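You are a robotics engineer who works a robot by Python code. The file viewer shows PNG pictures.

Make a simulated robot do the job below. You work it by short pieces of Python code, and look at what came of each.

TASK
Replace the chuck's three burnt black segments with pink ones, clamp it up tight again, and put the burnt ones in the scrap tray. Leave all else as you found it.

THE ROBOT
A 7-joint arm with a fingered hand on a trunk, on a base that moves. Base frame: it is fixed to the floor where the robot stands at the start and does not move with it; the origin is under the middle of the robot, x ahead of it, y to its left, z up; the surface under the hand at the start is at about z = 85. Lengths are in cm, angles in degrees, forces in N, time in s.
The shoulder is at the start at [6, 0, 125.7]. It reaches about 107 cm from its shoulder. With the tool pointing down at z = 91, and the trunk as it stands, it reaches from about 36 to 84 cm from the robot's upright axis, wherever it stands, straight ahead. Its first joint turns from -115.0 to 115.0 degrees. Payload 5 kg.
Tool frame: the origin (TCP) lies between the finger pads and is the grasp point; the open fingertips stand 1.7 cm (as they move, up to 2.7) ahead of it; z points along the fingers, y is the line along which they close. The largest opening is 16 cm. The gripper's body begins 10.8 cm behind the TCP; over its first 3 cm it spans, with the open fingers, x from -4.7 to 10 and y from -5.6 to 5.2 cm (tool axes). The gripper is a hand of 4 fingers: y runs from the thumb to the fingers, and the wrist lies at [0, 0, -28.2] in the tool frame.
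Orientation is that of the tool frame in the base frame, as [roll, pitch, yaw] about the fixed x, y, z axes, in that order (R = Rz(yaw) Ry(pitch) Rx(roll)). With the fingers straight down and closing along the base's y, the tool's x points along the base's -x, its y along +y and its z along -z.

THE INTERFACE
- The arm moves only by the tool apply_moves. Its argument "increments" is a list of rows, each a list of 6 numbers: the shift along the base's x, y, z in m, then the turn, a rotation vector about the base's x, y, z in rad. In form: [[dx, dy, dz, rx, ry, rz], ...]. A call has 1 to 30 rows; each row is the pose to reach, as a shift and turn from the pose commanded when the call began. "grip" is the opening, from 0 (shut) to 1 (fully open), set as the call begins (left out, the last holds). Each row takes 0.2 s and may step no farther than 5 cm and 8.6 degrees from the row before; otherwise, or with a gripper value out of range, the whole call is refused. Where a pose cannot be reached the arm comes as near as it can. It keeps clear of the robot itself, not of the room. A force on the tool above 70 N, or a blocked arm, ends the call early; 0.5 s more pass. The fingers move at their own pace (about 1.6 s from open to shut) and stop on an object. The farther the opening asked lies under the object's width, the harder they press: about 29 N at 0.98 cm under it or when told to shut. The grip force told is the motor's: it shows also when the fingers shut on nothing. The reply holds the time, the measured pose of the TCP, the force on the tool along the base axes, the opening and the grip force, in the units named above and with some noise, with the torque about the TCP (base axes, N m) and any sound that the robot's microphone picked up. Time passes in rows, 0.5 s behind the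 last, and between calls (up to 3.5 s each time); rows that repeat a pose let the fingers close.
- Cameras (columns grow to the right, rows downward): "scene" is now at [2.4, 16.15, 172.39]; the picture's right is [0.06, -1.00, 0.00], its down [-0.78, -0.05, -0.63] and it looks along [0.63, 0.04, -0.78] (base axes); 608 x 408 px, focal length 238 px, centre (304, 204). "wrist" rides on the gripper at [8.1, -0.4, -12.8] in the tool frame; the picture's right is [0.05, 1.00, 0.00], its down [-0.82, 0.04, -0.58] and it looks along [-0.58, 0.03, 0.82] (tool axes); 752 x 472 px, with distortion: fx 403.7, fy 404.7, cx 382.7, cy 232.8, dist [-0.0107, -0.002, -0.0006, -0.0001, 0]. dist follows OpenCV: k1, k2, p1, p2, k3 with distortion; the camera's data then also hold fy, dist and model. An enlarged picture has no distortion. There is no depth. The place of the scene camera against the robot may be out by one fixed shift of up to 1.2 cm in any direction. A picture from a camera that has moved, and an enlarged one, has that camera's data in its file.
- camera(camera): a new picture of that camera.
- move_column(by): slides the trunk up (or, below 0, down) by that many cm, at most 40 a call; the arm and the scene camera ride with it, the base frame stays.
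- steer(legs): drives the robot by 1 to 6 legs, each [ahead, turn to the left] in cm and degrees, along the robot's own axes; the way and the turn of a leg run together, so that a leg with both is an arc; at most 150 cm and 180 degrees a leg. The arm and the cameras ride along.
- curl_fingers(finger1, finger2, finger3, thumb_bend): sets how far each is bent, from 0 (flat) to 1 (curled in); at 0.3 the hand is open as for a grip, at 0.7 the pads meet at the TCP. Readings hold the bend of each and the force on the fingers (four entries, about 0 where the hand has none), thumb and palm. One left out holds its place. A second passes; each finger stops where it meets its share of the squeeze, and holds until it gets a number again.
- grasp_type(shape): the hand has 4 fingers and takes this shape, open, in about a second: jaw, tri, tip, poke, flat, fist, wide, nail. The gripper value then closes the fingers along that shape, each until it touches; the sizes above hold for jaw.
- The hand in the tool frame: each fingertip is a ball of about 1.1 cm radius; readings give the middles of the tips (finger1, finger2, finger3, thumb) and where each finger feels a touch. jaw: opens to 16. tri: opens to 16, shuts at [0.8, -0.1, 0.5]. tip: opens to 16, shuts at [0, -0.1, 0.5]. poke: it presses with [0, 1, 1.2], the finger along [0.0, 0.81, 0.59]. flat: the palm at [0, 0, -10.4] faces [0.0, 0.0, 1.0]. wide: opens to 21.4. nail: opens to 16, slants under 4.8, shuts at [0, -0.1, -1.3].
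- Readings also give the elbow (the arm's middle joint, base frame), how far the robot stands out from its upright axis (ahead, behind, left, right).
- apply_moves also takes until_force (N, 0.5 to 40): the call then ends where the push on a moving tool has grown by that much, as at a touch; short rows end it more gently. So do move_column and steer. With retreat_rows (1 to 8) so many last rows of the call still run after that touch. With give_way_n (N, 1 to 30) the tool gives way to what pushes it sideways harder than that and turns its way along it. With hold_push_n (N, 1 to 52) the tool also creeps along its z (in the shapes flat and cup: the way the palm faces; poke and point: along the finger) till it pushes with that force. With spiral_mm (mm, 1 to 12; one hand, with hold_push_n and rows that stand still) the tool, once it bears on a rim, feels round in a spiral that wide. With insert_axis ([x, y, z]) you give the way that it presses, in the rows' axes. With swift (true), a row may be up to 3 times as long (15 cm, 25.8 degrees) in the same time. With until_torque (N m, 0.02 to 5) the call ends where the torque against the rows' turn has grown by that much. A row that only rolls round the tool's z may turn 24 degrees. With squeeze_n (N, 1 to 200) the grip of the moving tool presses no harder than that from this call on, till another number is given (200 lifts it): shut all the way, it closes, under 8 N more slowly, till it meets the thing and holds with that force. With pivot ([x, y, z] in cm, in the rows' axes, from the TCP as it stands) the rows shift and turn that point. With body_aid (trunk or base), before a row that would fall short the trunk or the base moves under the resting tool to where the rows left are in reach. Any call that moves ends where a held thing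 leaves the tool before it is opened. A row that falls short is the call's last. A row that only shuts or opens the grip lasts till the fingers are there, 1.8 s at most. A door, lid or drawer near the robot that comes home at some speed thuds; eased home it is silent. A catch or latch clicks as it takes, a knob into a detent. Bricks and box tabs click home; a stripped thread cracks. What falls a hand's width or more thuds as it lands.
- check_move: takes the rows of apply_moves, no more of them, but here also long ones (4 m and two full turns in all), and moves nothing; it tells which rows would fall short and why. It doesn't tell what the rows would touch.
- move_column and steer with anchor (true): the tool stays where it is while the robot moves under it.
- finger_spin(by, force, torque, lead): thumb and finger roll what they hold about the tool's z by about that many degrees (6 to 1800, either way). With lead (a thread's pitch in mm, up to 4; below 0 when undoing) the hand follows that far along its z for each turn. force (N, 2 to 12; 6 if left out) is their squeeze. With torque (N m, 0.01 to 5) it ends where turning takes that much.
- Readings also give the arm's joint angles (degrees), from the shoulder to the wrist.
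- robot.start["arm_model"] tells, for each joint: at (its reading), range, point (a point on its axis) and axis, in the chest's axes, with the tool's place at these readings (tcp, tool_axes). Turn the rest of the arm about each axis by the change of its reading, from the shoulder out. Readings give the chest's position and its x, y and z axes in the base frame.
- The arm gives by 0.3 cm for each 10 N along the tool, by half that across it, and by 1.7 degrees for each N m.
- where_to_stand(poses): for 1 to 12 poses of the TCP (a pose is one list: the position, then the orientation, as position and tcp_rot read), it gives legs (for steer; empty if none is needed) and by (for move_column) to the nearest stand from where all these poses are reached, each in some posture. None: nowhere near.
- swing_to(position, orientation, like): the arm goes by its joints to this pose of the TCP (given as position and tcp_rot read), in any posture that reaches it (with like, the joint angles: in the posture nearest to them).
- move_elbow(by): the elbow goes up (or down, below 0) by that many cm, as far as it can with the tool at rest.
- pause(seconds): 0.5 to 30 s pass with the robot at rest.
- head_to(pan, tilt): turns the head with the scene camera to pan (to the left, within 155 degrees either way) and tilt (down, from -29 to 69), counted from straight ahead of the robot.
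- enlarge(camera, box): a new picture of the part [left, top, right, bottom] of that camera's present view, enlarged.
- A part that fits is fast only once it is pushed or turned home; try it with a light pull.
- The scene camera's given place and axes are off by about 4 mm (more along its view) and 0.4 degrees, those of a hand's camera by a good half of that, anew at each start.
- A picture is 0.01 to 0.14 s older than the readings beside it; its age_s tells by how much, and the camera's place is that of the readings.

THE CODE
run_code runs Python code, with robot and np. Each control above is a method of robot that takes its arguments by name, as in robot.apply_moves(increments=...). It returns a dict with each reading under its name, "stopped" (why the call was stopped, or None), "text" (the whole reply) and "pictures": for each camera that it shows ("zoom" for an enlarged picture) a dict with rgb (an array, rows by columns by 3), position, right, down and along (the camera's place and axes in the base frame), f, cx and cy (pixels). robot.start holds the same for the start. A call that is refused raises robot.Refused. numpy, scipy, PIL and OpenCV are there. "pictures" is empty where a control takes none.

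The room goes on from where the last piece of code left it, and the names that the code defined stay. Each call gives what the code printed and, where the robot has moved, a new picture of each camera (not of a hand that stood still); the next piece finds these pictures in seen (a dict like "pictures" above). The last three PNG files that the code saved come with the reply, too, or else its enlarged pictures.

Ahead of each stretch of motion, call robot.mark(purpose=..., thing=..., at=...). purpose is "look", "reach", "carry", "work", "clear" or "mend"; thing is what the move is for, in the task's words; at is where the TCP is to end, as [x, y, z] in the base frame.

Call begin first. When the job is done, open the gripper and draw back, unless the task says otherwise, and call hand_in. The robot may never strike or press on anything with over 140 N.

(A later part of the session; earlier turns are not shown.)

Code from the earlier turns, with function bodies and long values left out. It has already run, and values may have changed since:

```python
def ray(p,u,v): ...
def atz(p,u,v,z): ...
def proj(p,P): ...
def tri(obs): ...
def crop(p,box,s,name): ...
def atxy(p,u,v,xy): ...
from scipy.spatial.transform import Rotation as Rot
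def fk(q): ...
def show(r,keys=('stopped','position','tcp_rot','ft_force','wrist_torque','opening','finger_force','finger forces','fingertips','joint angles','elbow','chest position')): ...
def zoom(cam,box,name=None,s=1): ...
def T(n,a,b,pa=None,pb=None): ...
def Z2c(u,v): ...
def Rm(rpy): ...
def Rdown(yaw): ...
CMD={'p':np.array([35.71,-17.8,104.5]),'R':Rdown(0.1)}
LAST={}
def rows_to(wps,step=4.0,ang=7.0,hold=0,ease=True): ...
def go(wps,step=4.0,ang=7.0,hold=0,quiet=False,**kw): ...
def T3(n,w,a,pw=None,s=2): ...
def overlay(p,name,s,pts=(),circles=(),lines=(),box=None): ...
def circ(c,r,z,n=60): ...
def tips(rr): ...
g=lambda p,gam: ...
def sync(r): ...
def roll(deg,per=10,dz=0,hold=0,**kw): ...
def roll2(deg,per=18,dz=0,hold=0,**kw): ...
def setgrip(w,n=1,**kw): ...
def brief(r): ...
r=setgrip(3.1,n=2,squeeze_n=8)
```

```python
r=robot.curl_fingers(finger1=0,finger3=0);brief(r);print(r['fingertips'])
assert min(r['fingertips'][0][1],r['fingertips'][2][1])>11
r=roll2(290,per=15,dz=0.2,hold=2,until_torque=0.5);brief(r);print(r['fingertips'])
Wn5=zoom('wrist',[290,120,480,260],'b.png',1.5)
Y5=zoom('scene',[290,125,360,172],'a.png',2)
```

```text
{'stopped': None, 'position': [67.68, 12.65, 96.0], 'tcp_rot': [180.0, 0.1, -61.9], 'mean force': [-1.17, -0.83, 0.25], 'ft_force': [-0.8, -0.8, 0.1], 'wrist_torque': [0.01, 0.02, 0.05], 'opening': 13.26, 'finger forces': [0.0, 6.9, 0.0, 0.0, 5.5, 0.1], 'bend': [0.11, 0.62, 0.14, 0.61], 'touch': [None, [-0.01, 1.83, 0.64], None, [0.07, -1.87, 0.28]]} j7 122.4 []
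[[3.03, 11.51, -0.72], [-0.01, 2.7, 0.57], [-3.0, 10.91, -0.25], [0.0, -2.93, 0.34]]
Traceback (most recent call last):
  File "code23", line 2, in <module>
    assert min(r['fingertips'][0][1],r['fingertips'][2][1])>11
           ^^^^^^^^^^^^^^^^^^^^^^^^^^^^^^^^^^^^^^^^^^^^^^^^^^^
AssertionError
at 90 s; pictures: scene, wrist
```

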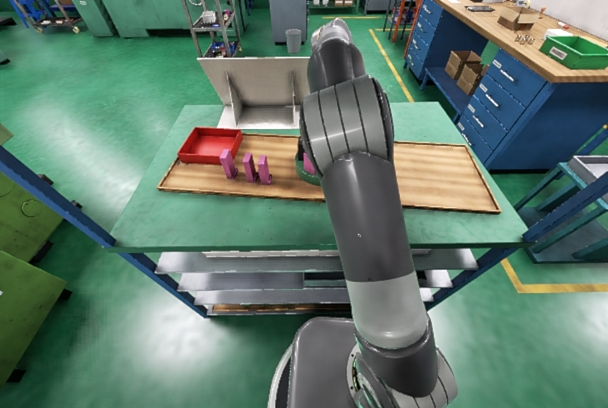

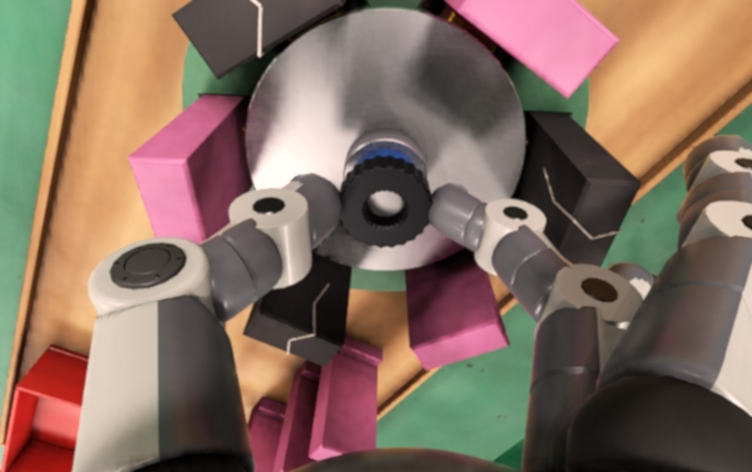

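```python
r=robot.curl_fingers(finger1=0,finger3=0);brief(r);print(r['fingertips'])
if min(r['fingertips'][0][1],r['fingertips'][2][1])>11.2:
    r=roll2(290,per=15,dz=0.2,hold=2,until_torque=0.5);brief(r);print(r['fingertips'])
    Wn5=zoom('wrist',[290,120,480,260],'b.png',1.5)
    Y5=zoom('scene',[290,125,360,172],'a.png',2)
```

```text
{'stopped': None, 'position': [67.68, 12.65, 96.0], 'tcp_rot': [180.0, 0.1, -61.9], 'mean force': [-1.25, -0.39, 0.09], 'ft_force': [-1.4, 0.4, 0.2], 'wrist_torque': [-0.04, 0.05, 0.0], 'opening': 14.22, 'finger forces': [0.1, 6.9, 0.0, 0.0, 5.5, 0.1], 'bend': [0.01, 0.62, 0.11, 0.61], 'touch': [None, [0.02, 1.88, 0.55], None, [0.1, -1.93, 0.23]]} j7 122.3 []
[[3.08, 12.45, -1.4], [-0.01, 2.7, 0.57], [-3.03, 11.31, -0.37], [0.0, -2.93, 0.34]]
{'stopped': None, 'position': [67.67, 12.62, 96.12], 'tcp_rot': [-180.0, 0.3, -131.6], 'mean force': [-2.74, -0.48, -0.06], 'ft_force': [-2.3, -0.4, 0.2], 'wrist_torque': [-0.04, 0.05, -0.03], 'opening': 14.27, 'finger forces': [0.0, 7.5, 0.0, 0.1, 5.8, 0.0], 'bend': [0.01, 0.62, 0.13, 0.61], 'touch': [None, [-0.01, 1.76, 0.55], None, [0.02, -1.89, 0.37]]} j7 -147.5 []
[[3.08, 12.45, -1.4], [-0.01, 2.62, 0.58], [-2.99, 11.01, -0.3], [-0.02, -2.99, 0.39]]
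at 95 s; pictures: scene, wrist, b.png, a.png
```

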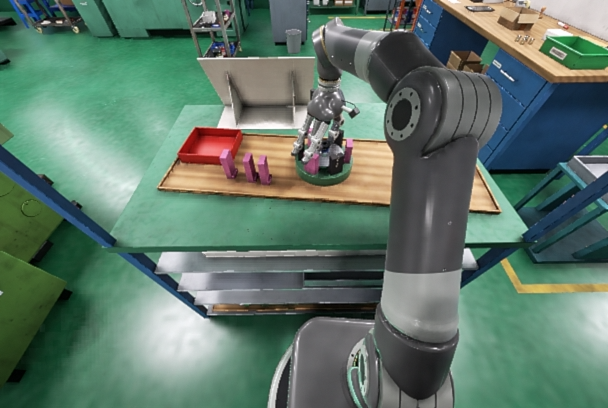

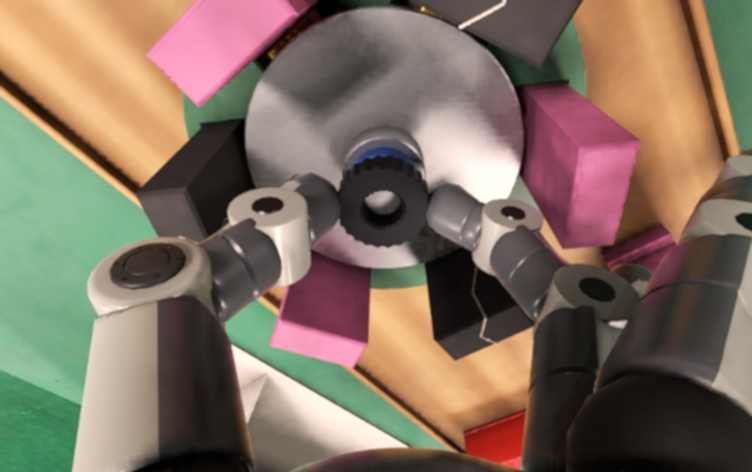

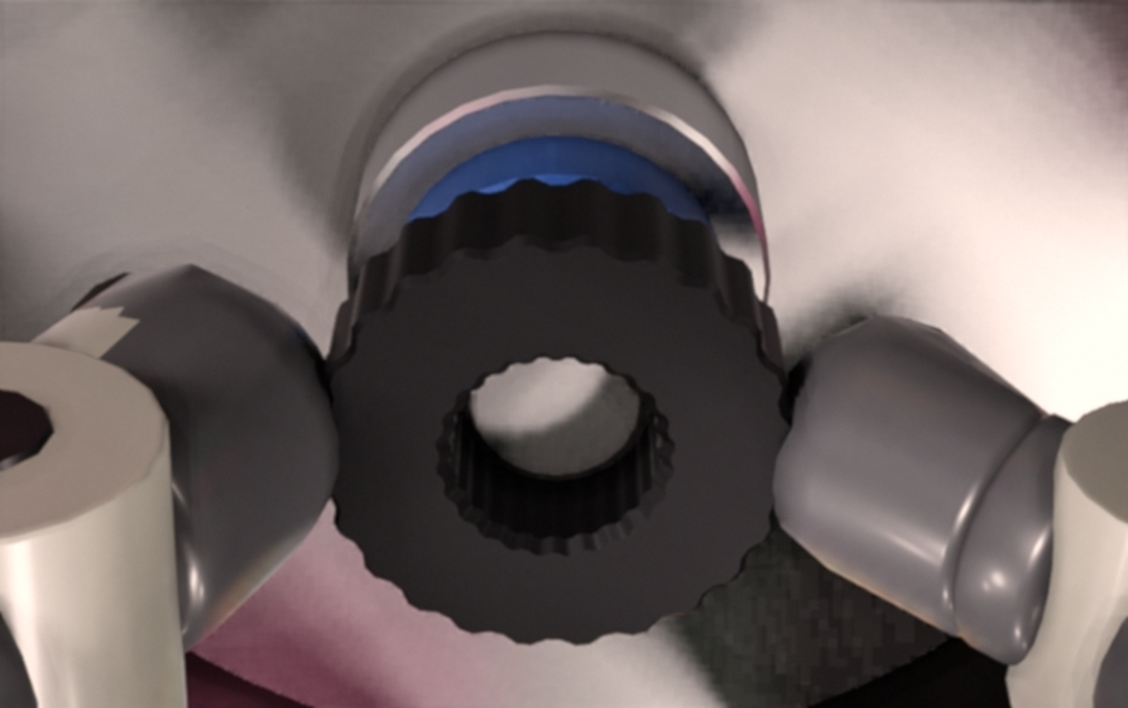

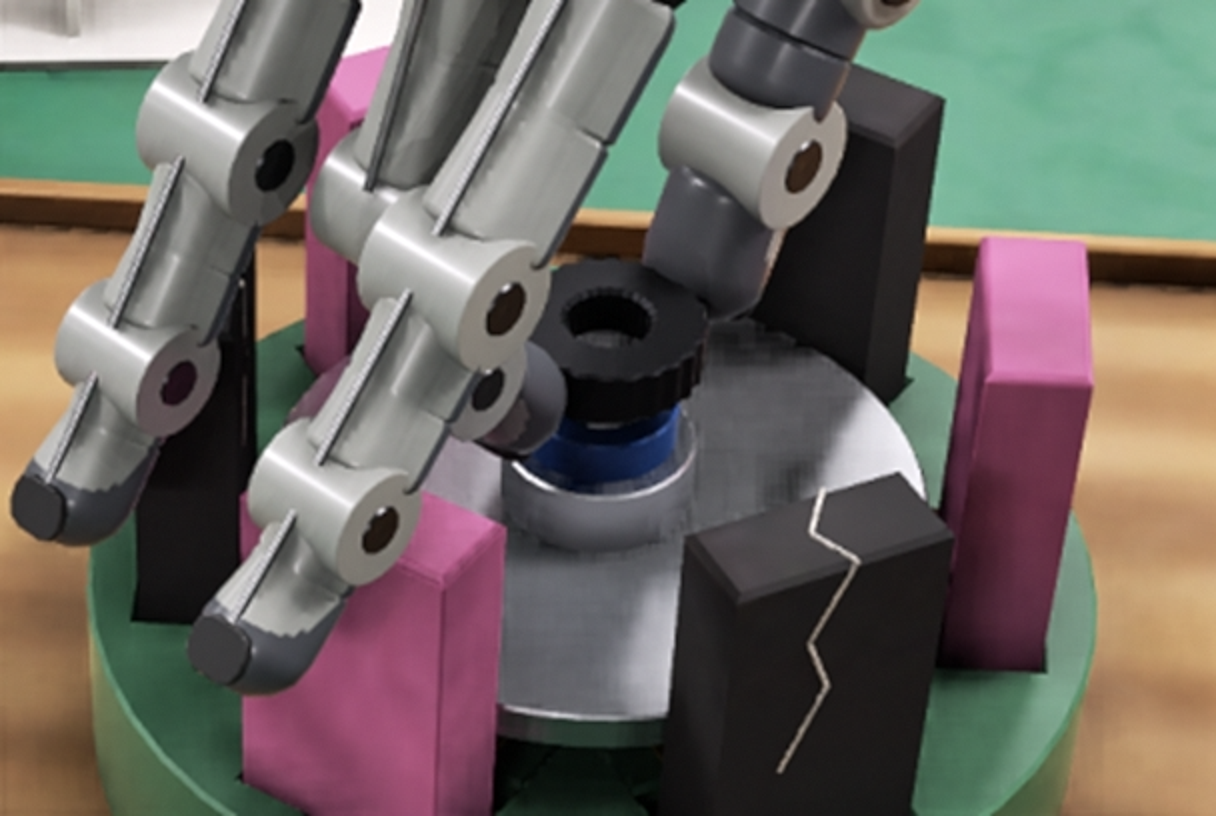

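```python
r=robot.curl_fingers(finger1=0,finger3=0,finger2=0.575,thumb_bend=0.575);brief(r);print(r['fingertips'])
assert r['fingertips'][1][1]>3.1 and r['fingertips'][3][1]<-3.2
r=roll2(-290,per=20,dz=0.05,squeeze_n=12);brief(r)
r=robot.curl_fingers(finger1=0,finger3=0,finger2=0.7,thumb_bend=0.7);brief(r);print(r['fingertips'])
if min(r['fingertips'][0][1],r['fingertips'][2][1])>10.9 and r['finger forces'][1]>4:
    r=roll2(290,per=15,dz=0.28,hold=2,until_torque=0.5);brief(r);print(r['fingertips'])
    Wn6=zoom('wrist',[290,120,480,260],'b.png',1.5)
    Y6=zoom('scene',[290,125,360,172],'a.png',2)
```

```text
{'stopped': None, 'position': [67.7, 12.64, 96.12], 'tcp_rot': [-179.9, 0.2, -132.0], 'mean force': [-0.79, -0.02, -0.15], 'ft_force': [0.1, 1.3, -0.3], 'wrist_torque': [0.0, 0.02, -0.04], 'opening': 15.13, 'finger forces': [0.0, 0.0, 0.0, 0.0, 0.0, 0.1], 'bend': [0.01, 0.58, 0.13, 0.57]} j7 -147.2 []
[[3.08, 12.45, -1.4], [0.02, 3.55, 0.64], [-2.99, 11.01, -0.3], [-0.02, -3.81, 0.39]]
{'stopped': None, 'position': [67.63, 12.87, 96.2], 'tcp_rot': [-180.0, 0.0, -62.2], 'ft_force': [0.5, 0.5, 0.1], 'wrist_torque': [-0.05, 0.01, 0.0], 'opening': 15.14, 'finger forces': [0.1, 0.0, 0.1, 0.1, 0.1, 0.0], 'bend': [0.01, 0.57, 0.0, 0.57]} j7 122.3 []
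{'stopped': None, 'position': [67.72, 12.79, 96.26], 'tcp_rot': [-180.0, 0.0, -62.1], 'mean force': [1.01, 0.58, 0.39], 'ft_force': [5.1, 0.8, 2.3], 'wrist_torque': [-0.01, 0.0, -0.01], 'opening': 14.05, 'finger forces': [0.0, 2.9, 0.0, 0.1, 7.5, 0.0], 'bend': [0.01, 0.6, 0.0, 0.66], 'touch': [None, [0.02, 2.14, 1.01], None, [0.12, -1.64, 0.68]]} j7 122.2 []
[[3.08, 12.45, -1.4], [-0.02, 2.98, 1.02], [-3.01, 12.58, -1.59], [-0.09, -2.75, 0.69]]
at 101 s; pictures: scene, wrist
```

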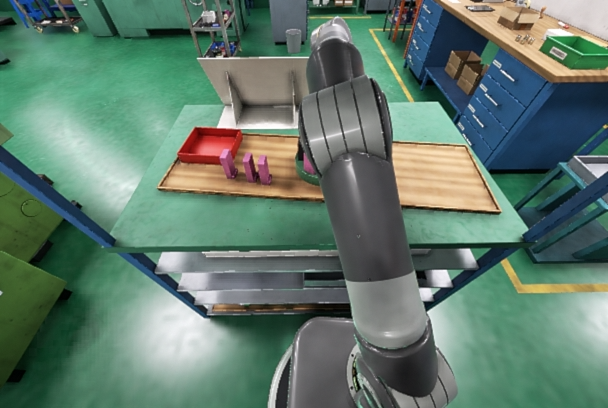

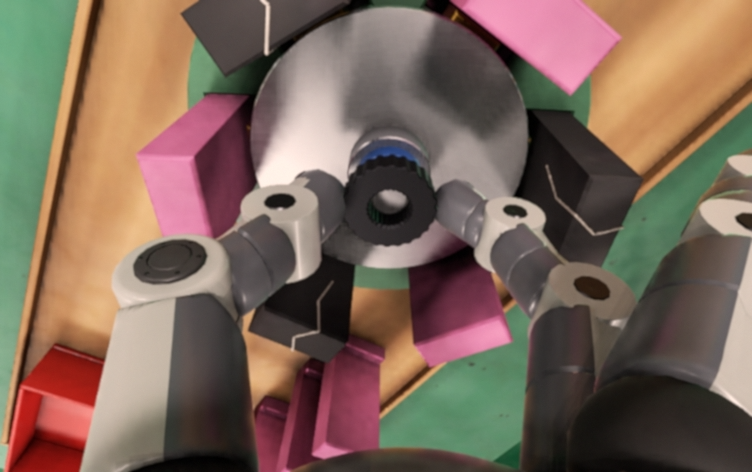

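```python
def flatten():
    for i in range(2):
        r=robot.curl_fingers(finger1=0,finger3=0)
        if min(r['fingertips'][0][1],r['fingertips'][2][1])>10.85: break
    LAST['r']=r;return r
r=setgrip(2.9,n=2,squeeze_n=12);brief(r);print(r['fingertips'])
r=flatten();brief(r);print(r['fingertips'])
if min(r['fingertips'][0][1],r['fingertips'][2][1])>10.85 and r['finger forces'][1]>4:
    r=roll2(290,per=15,dz=0.28,hold=2,until_torque=0.5);brief(r);print(r['fingertips'])
    Wn6=zoom('wrist',[290,120,480,260],'b.png',1.5)
    Y6=zoom('scene',[290,125,360,172],'a.png',2)
```

```text
{'stopped': None, 'position': [67.61, 12.74, 96.12], 'tcp_rot': [179.9, 0.0, -62.1], 'mean force': [1.36, 0.22, 0.14], 'ft_force': [-0.2, -0.7, -0.1], 'wrist_torque': [0.01, 0.04, 0.03], 'opening': 3.1, 'finger forces': [0.0, 3.3, 0.0, 0.1, 2.7, 0.0], 'bend': [0.02, 0.61, 0.01, 0.62], 'touch': [None, [0.13, 2.0, 0.63], None, [0.07, -1.79, 0.58]]} j7 122.3 []
[[3.08, 12.45, -1.4], [0.1, 2.86, 0.73], [-3.03, 12.57, -1.56], [0.02, -2.86, 0.52]]
{'stopped': None, 'position': [67.61, 12.74, 96.11], 'tcp_rot': [179.9, 0.0, -62.1], 'mean force': [-0.67, -0.29, 0.17], 'ft_force': [-1.4, -0.5, 0.5], 'wrist_torque': [0.01, 0.03, -0.01], 'opening': 14.48, 'finger forces': [0.0, 3.8, 0.0, 0.1, 2.9, 0.1], 'bend': [0.0, 0.61, 0.0, 0.62], 'touch': [None, [0.1, 2.04, 0.72], None, [0.05, -1.71, 0.44]]} j7 122.3 []
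[[2.98, 12.6, -1.6], [0.1, 2.86, 0.73], [-2.99, 12.58, -1.64], [0.02, -2.89, 0.4]]
at 103 s; pictures: scene, wrist
```

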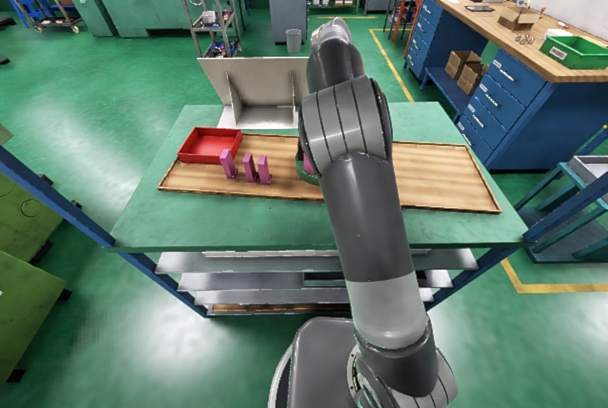

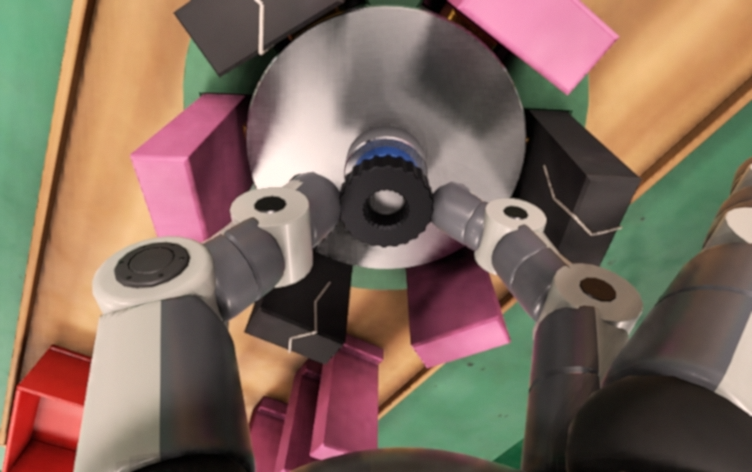

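```python
def pinch(sq=10,n=2):
    r=setgrip(0,n=n,squeeze_n=sq)
    if min(r['fingertips'][0][1],r['fingertips'][2][1])<=10.85: r=flatten()
    brief(r);print(r['fingertips']);return r
r=pinch(12)
if min(r['fingertips'][0][1],r['fingertips'][2][1])>10.85 and r['finger forces'][1]>3:
    r=roll2(290,per=15,dz=0.28,hold=2,until_torque=0.5);brief(r);print(r['fingertips'])
    Wn6=zoom('wrist',[290,120,480,260],'b.png',1.5)
    Y6=zoom('scene',[290,125,360,172],'a.png',2)
```

```text
{'stopped': None, 'position': [67.62, 12.75, 96.11], 'tcp_rot': [179.9, 0.0, -61.9], 'mean force': [-1.41, -0.52, -2.0], 'ft_force': [-1.6, -0.5, -2.6], 'wrist_torque': [0.02, 0.06, -0.03], 'opening': 13.04, 'finger forces': [0.0, 11.7, 0.1, 0.1, 10.2, 0.0], 'bend': [0.12, 0.62, 0.13, 0.62], 'touch': [None, [0.09, 2.01, 0.7], None, [0.12, -1.83, 0.4]]} j7 122.3 []
[[2.98, 11.42, -0.61], [-0.02, 2.74, 0.75], [-2.96, 11.16, -0.55], [-0.01, -2.82, 0.42]]
{'stopped': None, 'position': [67.68, 12.71, 96.46], 'tcp_rot': [180.0, 0.0, -131.7], 'mean force': [-2.24, -1.64, -7.73], 'ft_force': [-1.2, -1.7, -8.4], 'wrist_torque': [0.01, -0.01, -0.05], 'opening': 13.41, 'finger forces': [0.1, 11.3, 0.0, 0.1, 10.8, 0.0], 'bend': [0.1, 0.62, 0.11, 0.62], 'touch': [None, [-0.02, 1.75, 0.69], None, [0.1, -1.95, 0.57]]} j7 -148.0 []
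[[3.03, 11.65, -0.74], [-0.02, 2.57, 0.64], [-3.0, 11.44, -0.7], [-0.01, -2.87, 0.55]]
at 111 s; pictures: scene, wrist, b.png, a.png
```

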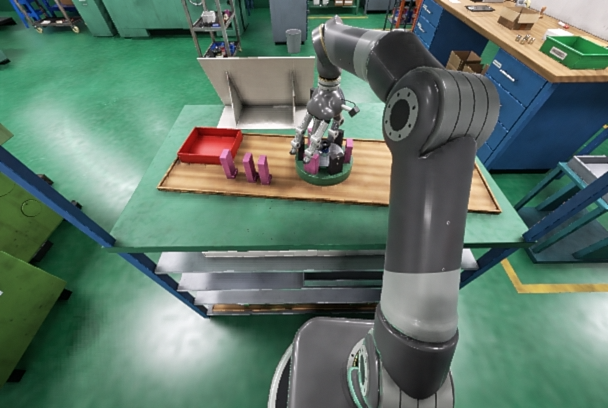

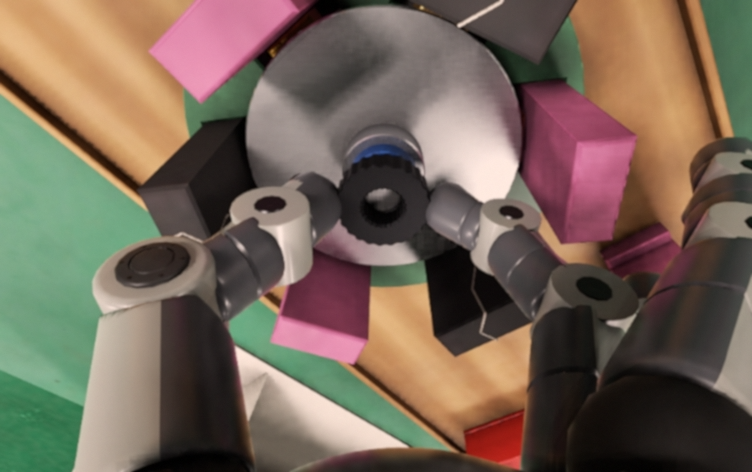

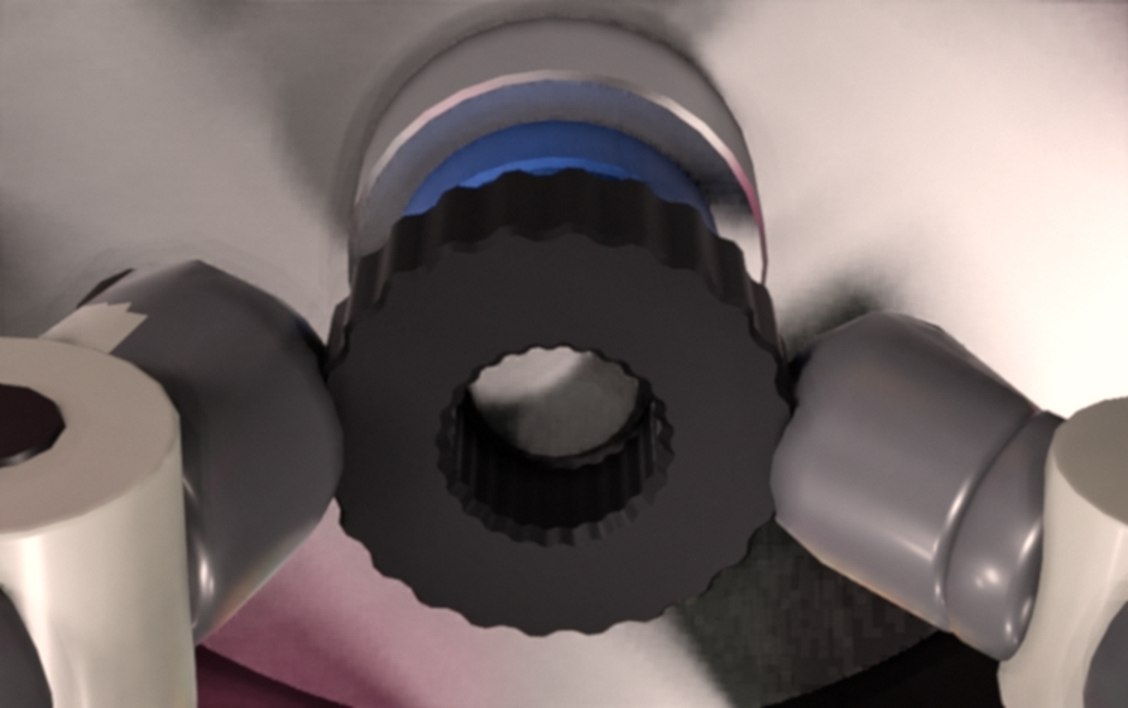

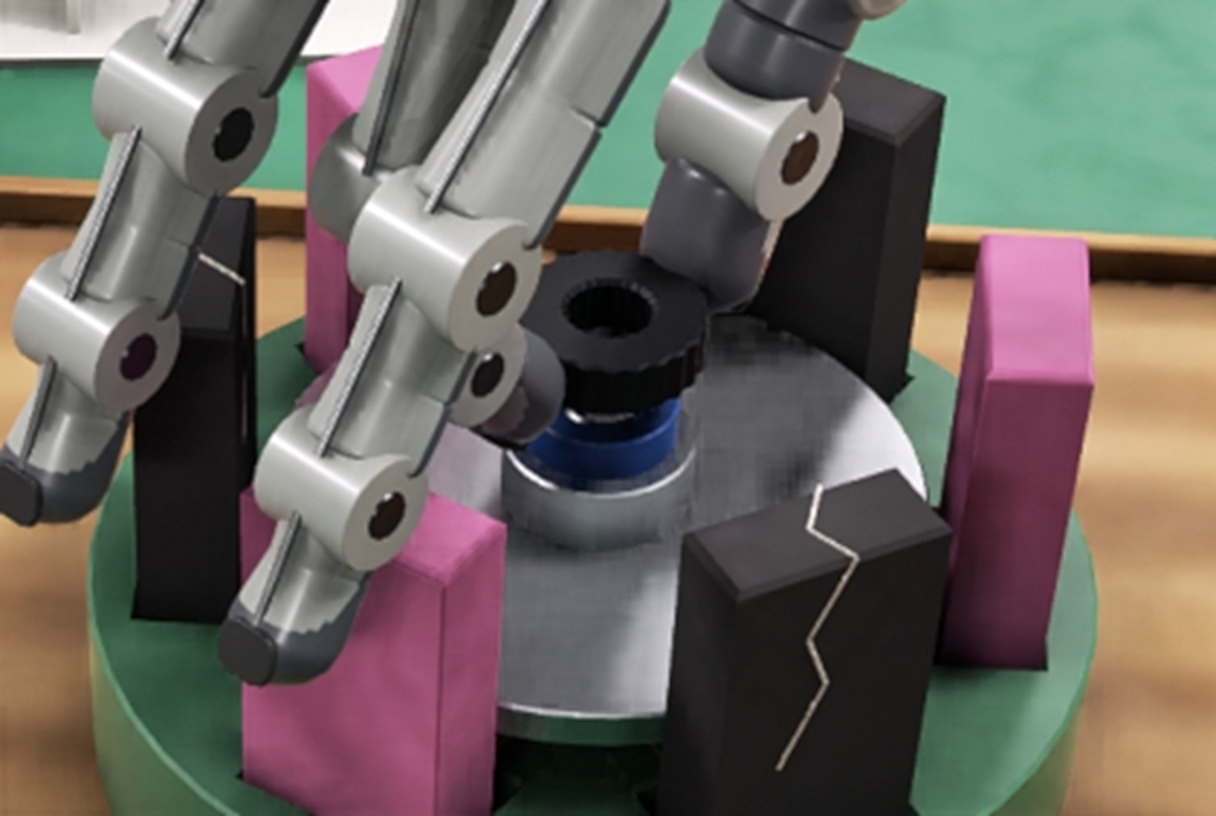

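```python
r=setgrip(4.8);brief(r)
r=roll2(-290,per=20,dz=96.25-r['position'][2]);brief(r)
r=pinch(12)
if min(r['fingertips'][0][1],r['fingertips'][2][1])>10.85 and r['finger forces'][1]>3:
    r=roll2(290,per=15,dz=0.24,hold=2,until_torque=0.5);brief(r);print(r['fingertips'])
    Wn7=zoom('wrist',[290,120,480,260],'b.png',1.5)
    Y7=zoom('scene',[290,125,360,172],'a.png',2)
```

```text
{'stopped': None, 'position': [67.67, 12.91, 96.53], 'tcp_rot': [-179.9, 0.0, -132.0], 'mean force': [-0.36, -0.33, -1.61], 'ft_force': [0.1, -0.3, -0.2], 'wrist_torque': [0.03, -0.04, -0.01], 'opening': 4.92, 'finger forces': [0.0, 0.0, 0.0, 0.0, 0.0, 0.0], 'bend': [0.01, 0.58, 0.01, 0.58]} j7 -147.7 []
{'stopped': None, 'position': [67.68, 12.78, 96.19], 'tcp_rot': [179.9, 0.0, -62.3], 'ft_force': [-0.4, 0.2, -0.5], 'wrist_torque': [0.0, 0.01, 0.0], 'opening': 4.92, 'finger forces': [0.1, 0.0, 0.1, 0.0, 0.0, 0.0], 'bend': [0.01, 0.58, 0.01, 0.58]} j7 123.0 []
{'stopped': None, 'position': [67.71, 12.77, 96.17], 'tcp_rot': [-180.0, 0.2, -62.1], 'mean force': [-0.36, -0.64, 0.08], 'ft_force': [-1.2, -0.5, -0.5], 'wrist_torque': [0.0, 0.04, -0.04], 'opening': 13.82, 'finger forces': [0.1, 11.6, 0.1, 0.0, 10.8, 0.0], 'bend': [0.04, 0.62, 0.08, 0.62], 'touch': [None, [0.15, 1.86, 0.6], None, [-0.05, -1.81, 0.42]]} j7 122.6 []
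[[3.04, 12.08, -1.05], [-0.01, 2.69, 0.64], [-2.96, 11.64, -0.72], [-0.01, -2.77, 0.46]]
{'stopped': None, 'position': [67.78, 12.65, 96.4], 'tcp_rot': [180.0, 0.0, -131.8], 'mean force': [-1.01, -1.02, -4.57], 'ft_force': [-0.7, 0.4, -3.5], 'wrist_torque': [0.01, -0.01, -0.01], 'opening': 13.95, 'finger forces': [0.1, 11.1, 0.0, 0.0, 10.5, 0.0], 'bend': [0.04, 0.62, 0.08, 0.61], 'touch': [None, [0.12, 1.86, 0.57], None, [0.12, -1.91, 0.43]]} j7 -147.7 []
[[2.98, 12.02, -1.22], [-0.08, 2.6, 0.62], [-2.96, 11.69, -0.76], [0.0, -2.84, 0.39]]
at 123 s; pictures: scene, wrist, b.png, a.png
```

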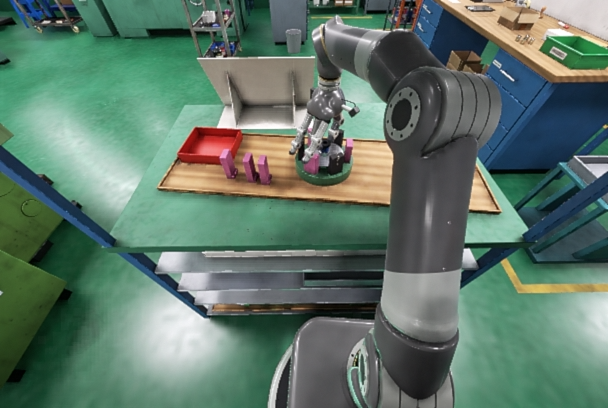

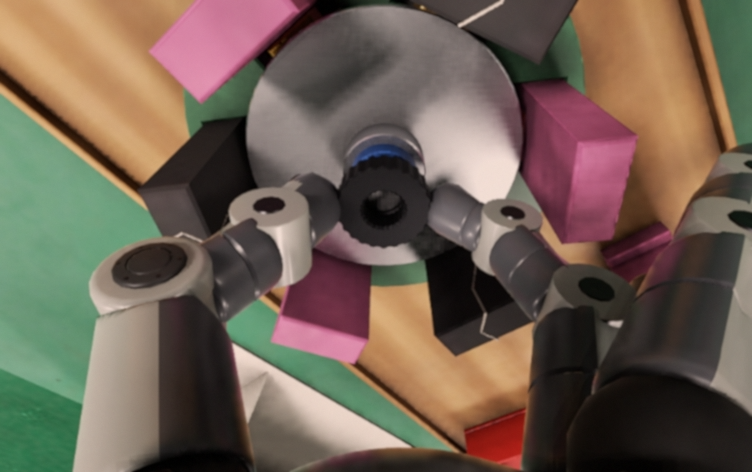

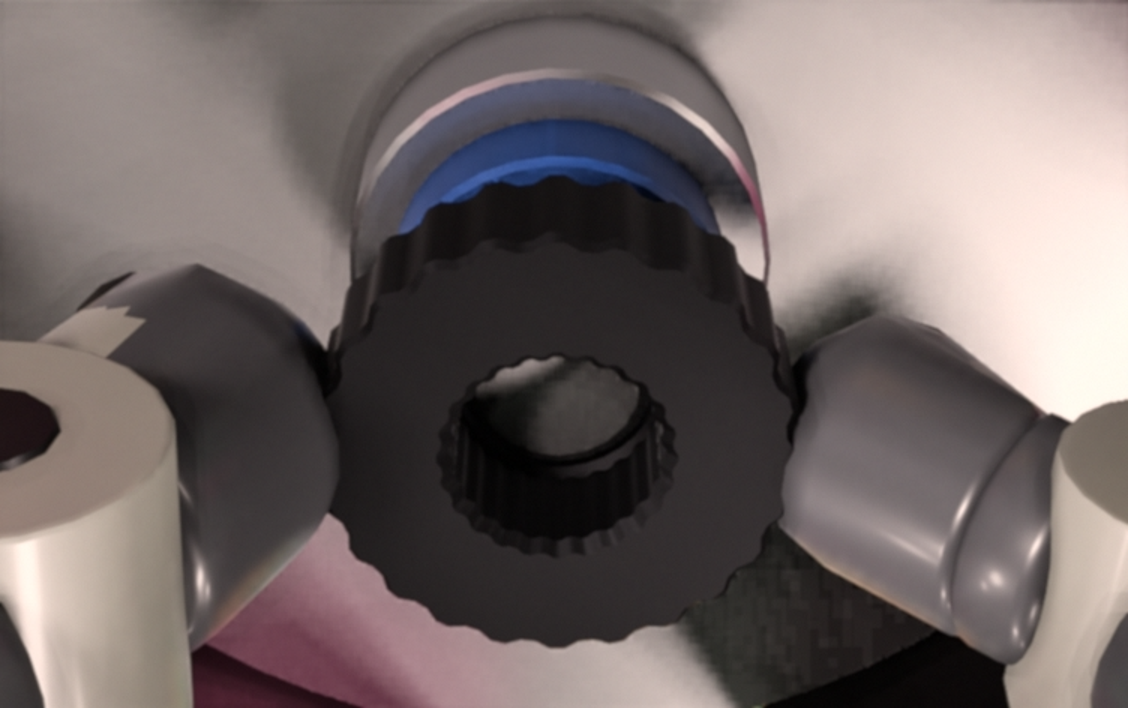

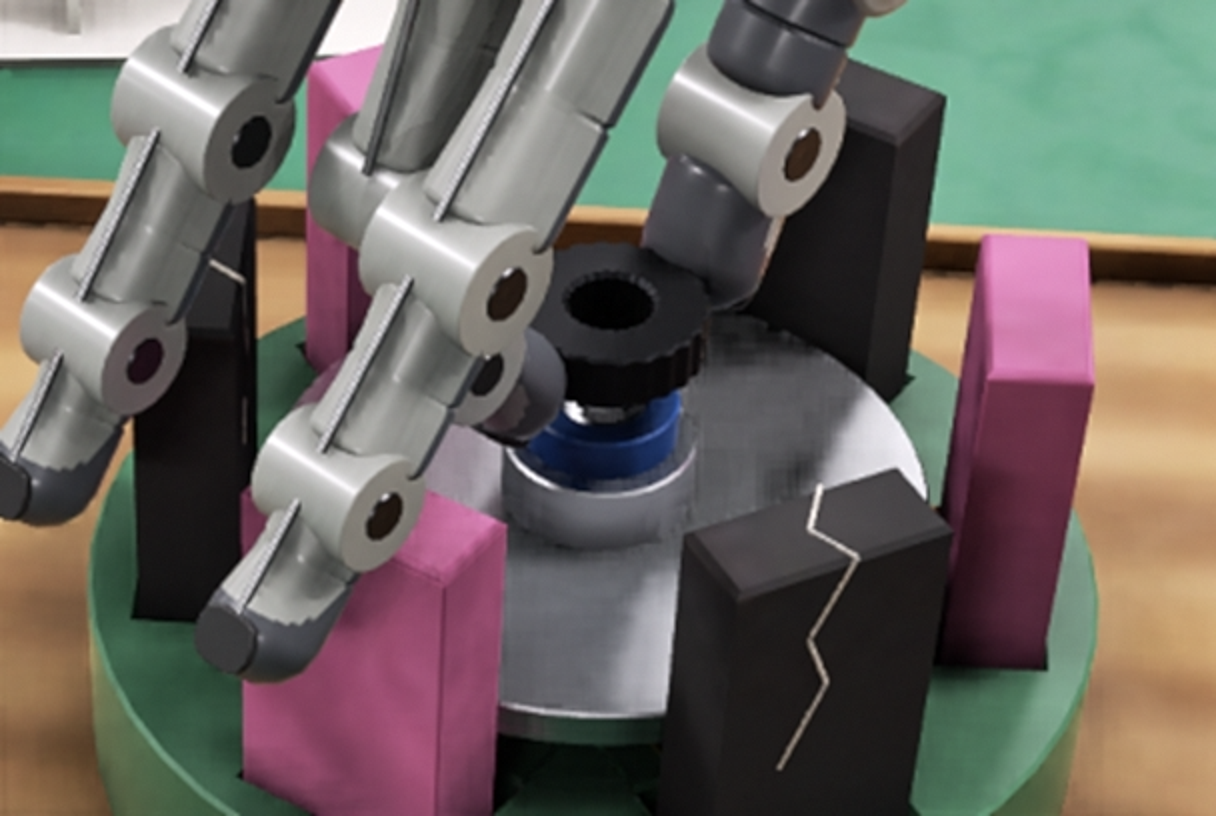

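```python
r=setgrip(4.8);brief(r)
r=roll2(-290,per=20,dz=0);brief(r)
r=pinch(12)
if min(r['fingertips'][0][1],r['fingertips'][2][1])>10.85 and r['finger forces'][1]>3:
    r=roll2(270,per=15,dz=0.26,hold=2,until_torque=0.5);brief(r);print(r['fingertips'])
    Wn8=zoom('wrist',[290,120,480,260],'b.png',1.5)
    Y8=zoom('scene',[290,125,360,172],'a.png',2)
```

```text
{'stopped': None, 'position': [67.72, 12.76, 96.57], 'tcp_rot': [180.0, 0.1, -132.0], 'mean force': [-0.3, -0.19, -1.39], 'ft_force': [-0.3, 0.0, 0.6], 'wrist_torque': [0.02, 0.0, -0.06], 'opening': 4.66, 'finger forces': [0.0, 0.0, 0.0, 0.0, 0.1, 0.0], 'bend': [0.03, 0.58, 0.02, 0.58]} j7 -147.6 []
{'stopped': None, 'position': [67.69, 12.66, 96.62], 'tcp_rot': [-179.9, 0.5, -62.2], 'ft_force': [0.0, 0.0, -1.0], 'wrist_torque': [0.0, 0.03, 0.02], 'opening': 4.67, 'finger forces': [0.0, 0.1, 0.0, 0.0, 0.0, 0.0], 'bend': [0.02, 0.58, 0.02, 0.58]} j7 122.9 []
{'stopped': None, 'position': [67.62, 12.66, 96.68], 'tcp_rot': [-179.9, 0.2, -61.9], 'mean force': [-0.1, -0.21, 0.08], 'ft_force': [-0.5, -0.7, 0.4], 'wrist_torque': [0.03, -0.02, 0.0], 'opening': 3.28, 'finger forces': [0.0, 11.4, 0.0, 0.0, 10.8, 0.0], 'bend': [0.11, 0.62, 0.12, 0.62], 'touch': [None, [0.07, 1.91, 0.58], None, [0.02, -1.95, 0.48]]} j7 122.6 []
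[[3.02, 11.37, -0.6], [0.06, 2.75, 0.53], [-2.94, 11.3, -0.49], [0.0, -2.88, 0.4]]
{'stopped': None, 'position': [67.7, 12.8, 96.75], 'tcp_rot': [-179.8, 0.2, -152.0], 'mean force': [0.14, 0.23, -0.58], 'ft_force': [-0.2, 0.1, -1.7], 'wrist_torque': [0.01, -0.03, -0.01], 'opening': 3.07, 'finger forces': [0.6, 11.7, 0.0, 0.0, 11.7, 0.0], 'bend': [0.26, 0.62, 0.19, 0.62], 'touch': [[2.6, 8.6, 0.03], [-0.04, 1.82, 0.7], None, [0.07, -1.91, 0.44]]} j7 -128.5 []
[[3.01, 9.57, 0.35], [-0.01, 2.57, 0.68], [-2.96, 10.1, 0.28], [0.0, -2.88, 0.4]]
at 134 s; pictures: scene, wrist, b.png, a.png
```

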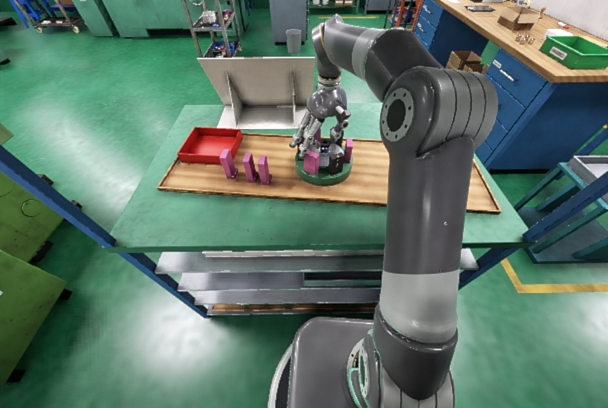

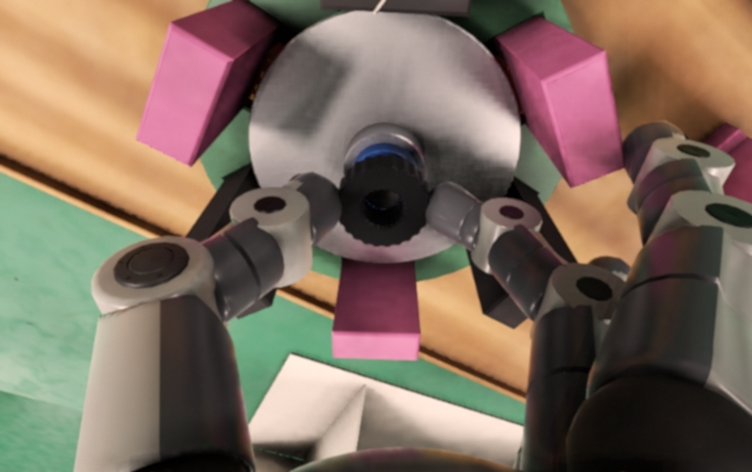

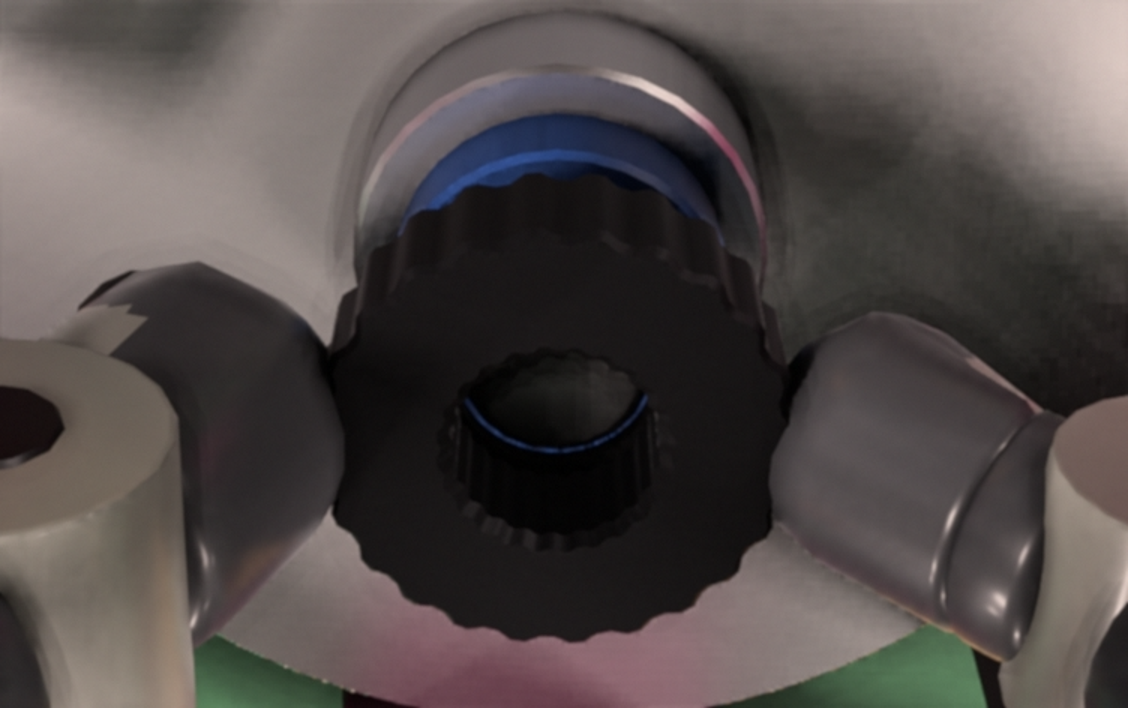

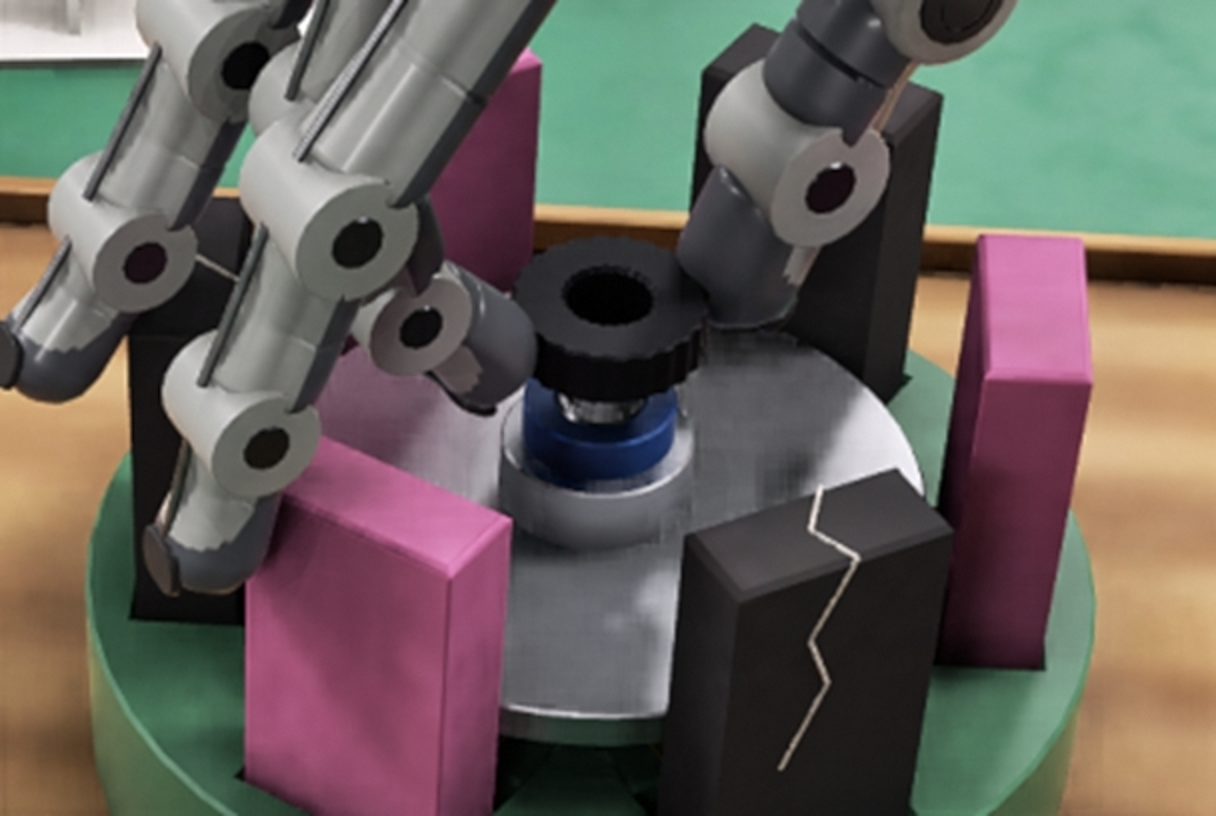

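```python
robot.mark(purpose='carry',thing="chuck's clamp nut",at=[58.5,-10,87.3])
r=flatten();brief(r);print(r['fingertips'])
sync(r);CMD['R']=Rdown(28);print(r['tcp_rot'])
NUT_OFF=np.array(r['position'])
r=go([(CMD['p']+[0,0,1.0],None,0.35),(CMD['p']+[0,0,3.2],None,1.1)],until_force=4,quiet=True);brief(r)
Wn9=zoom('wrist',[260,60,510,280],'b.png',1.5)
Y9=zoom('scene',[290,120,360,172],'a.png',2)
```

```text
{'stopped': None, 'position': [67.72, 12.78, 96.77], 'tcp_rot': [-179.8, 0.1, -152.1], 'mean force': [-0.32, 0.93, 0.0], 'ft_force': [0.8, 0.1, -1.3], 'wrist_torque': [0.02, -0.01, 0.01], 'opening': 14.04, 'finger forces': [0.0, 12.1, 0.5, 0.1, 12.2, 0.0], 'bend': [0.03, 0.62, 0.21, 0.62], 'touch': [None, [0.03, 1.86, 0.76], [-2.63, 8.71, -0.06], [-0.01, -1.9, 0.46]]} j7 -128.4 []
[[2.97, 12.33, -1.32], [-0.01, 2.57, 0.68], [-3.04, 10.04, 0.42], [0.0, -2.88, 0.4]]
[-179.8, 0.1, -152.1]
{'stopped': None, 'position': [67.68, 12.75, 100.12], 'tcp_rot': [-179.7, 0.1, -152.1], 'ft_force': [0.0, -0.2, 0.1], 'wrist_torque': [0.04, -0.02, 0.0], 'opening': 14.29, 'finger forces': [0.1, 12.2, 0.0, 0.1, 12.1, 0.0], 'bend': [0.01, 0.62, 0.21, 0.62], 'touch': [None, [-0.08, 1.89, 0.67], None, [-0.02, -1.83, 0.48]]} j7 -131.4 []
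at 137 s; pictures: scene, wrist, b.png, a.png
```

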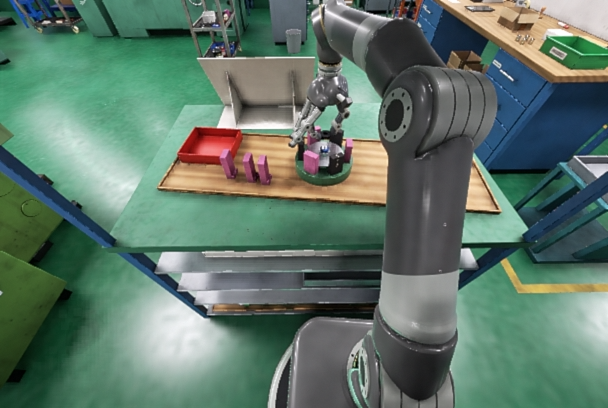

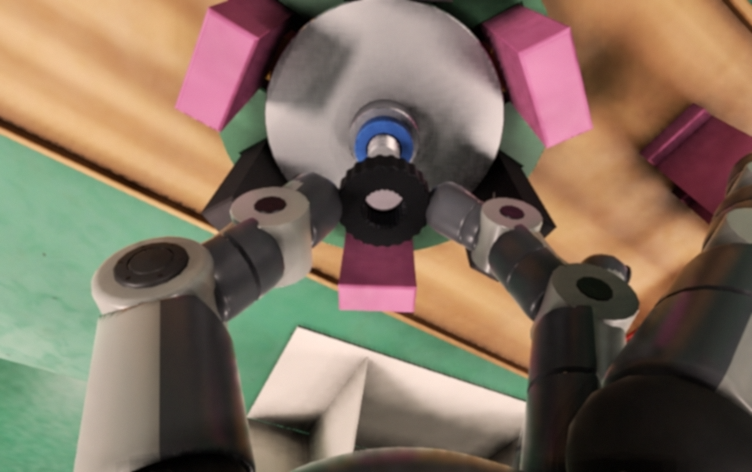

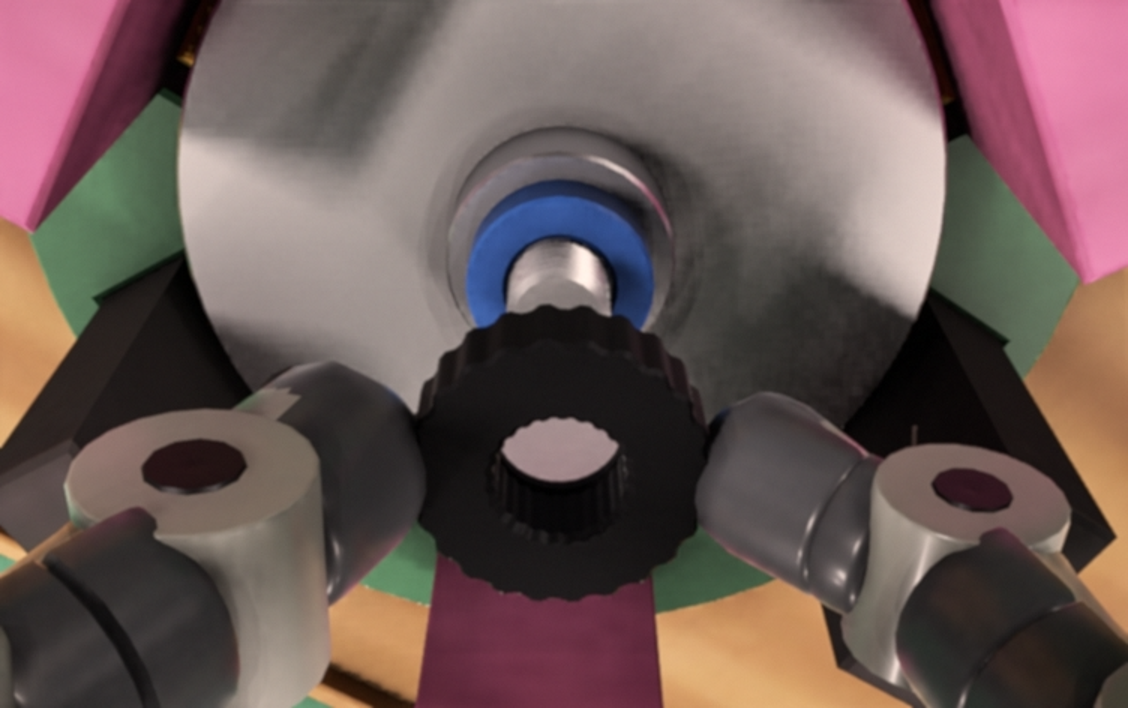

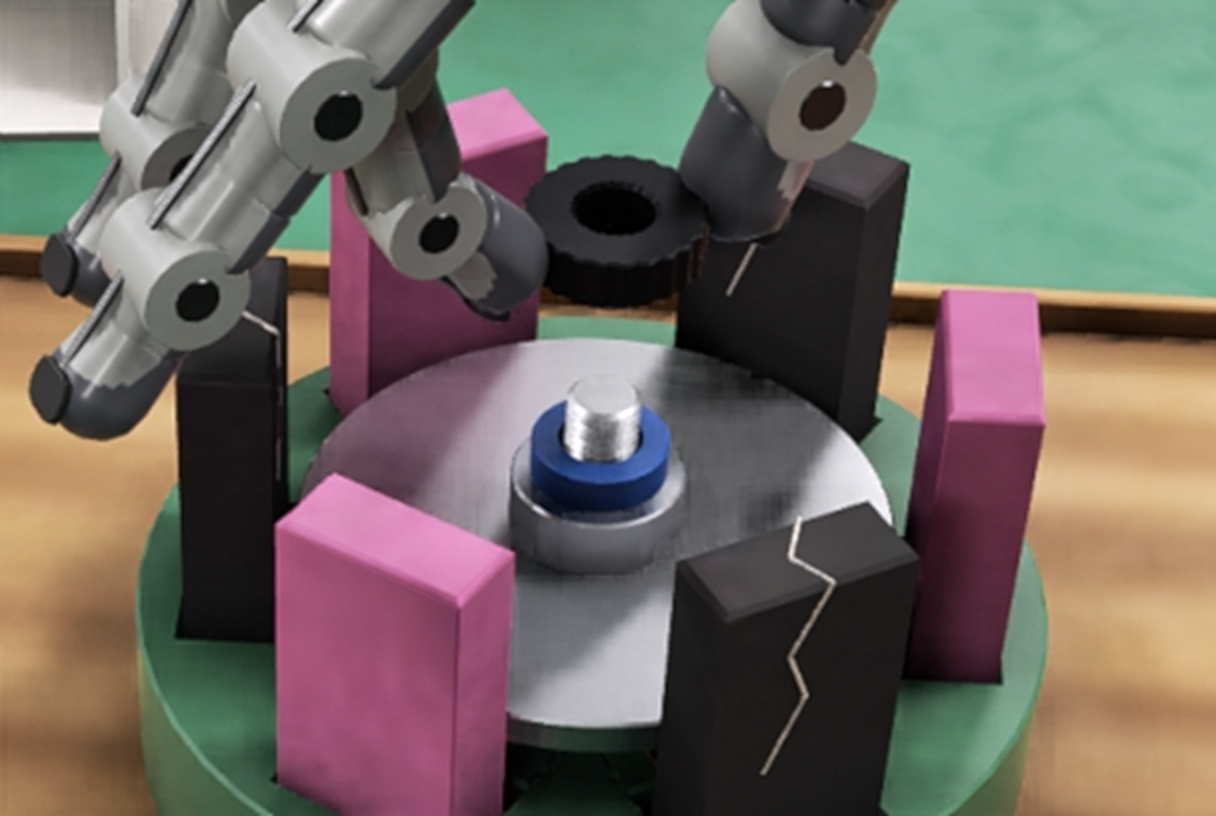

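```python
r=go([([63,1,100.2],Rdown(14)),([59.5,-8,98.8],Rdown(3)),([58.5,-10.5,95],Rdown(0)),([58.5,-10.5,89],None,3)],quiet=True);brief(r)
r=go([([58.5,-10.5,86.3],None,0.3)],until_force=2.5,quiet=True);brief(r);print(r['fingertips'])
Wz=zoom('wrist',[260,100,510,300],'b.png',1.5)
```

```text
{'stopped': None, 'position': [58.4, -10.63, 89.26], 'tcp_rot': [-179.9, -0.2, 179.9], 'ft_force': [-0.3, -0.4, -0.5], 'wrist_torque': [-0.02, -0.01, 0.01], 'opening': 14.29, 'finger forces': [0.1, 12.1, 0.0, 0.1, 12.1, 0.1], 'bend': [0.01, 0.62, 0.21, 0.62], 'touch': [None, [-0.04, 1.91, 0.67], None, [0.02, -1.89, 0.36]]} j7 -118.3 []
{'stopped': "stopped in row 7: the force on the tool changed by as much as was asked; the commanded pose now lies on the row's line, as far along as the tool got", 'position': [58.62, -10.51, 87.61], 'tcp_rot': [180.0, -0.2, -180.0], 'ft_force': [-0.1, -0.8, 1.0], 'wrist_torque': [0.07, 0.01, -0.02], 'opening': 14.3, 'finger forces': [0.1, 13.7, 0.0, 0.0, 12.1, 0.0], 'bend': [0.01, 0.62, 0.21, 0.62], 'touch': [None, [0.03, 1.95, 0.78], None, [0.0, -1.79, 0.4]]} j7 -117.3 []
[[2.95, 12.52, -1.49], [-0.01, 2.57, 0.68], [-3.03, 9.87, 0.39], [0.0, -2.88, 0.4]]
at 142 s; pictures: scene, wrist, b.png
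```

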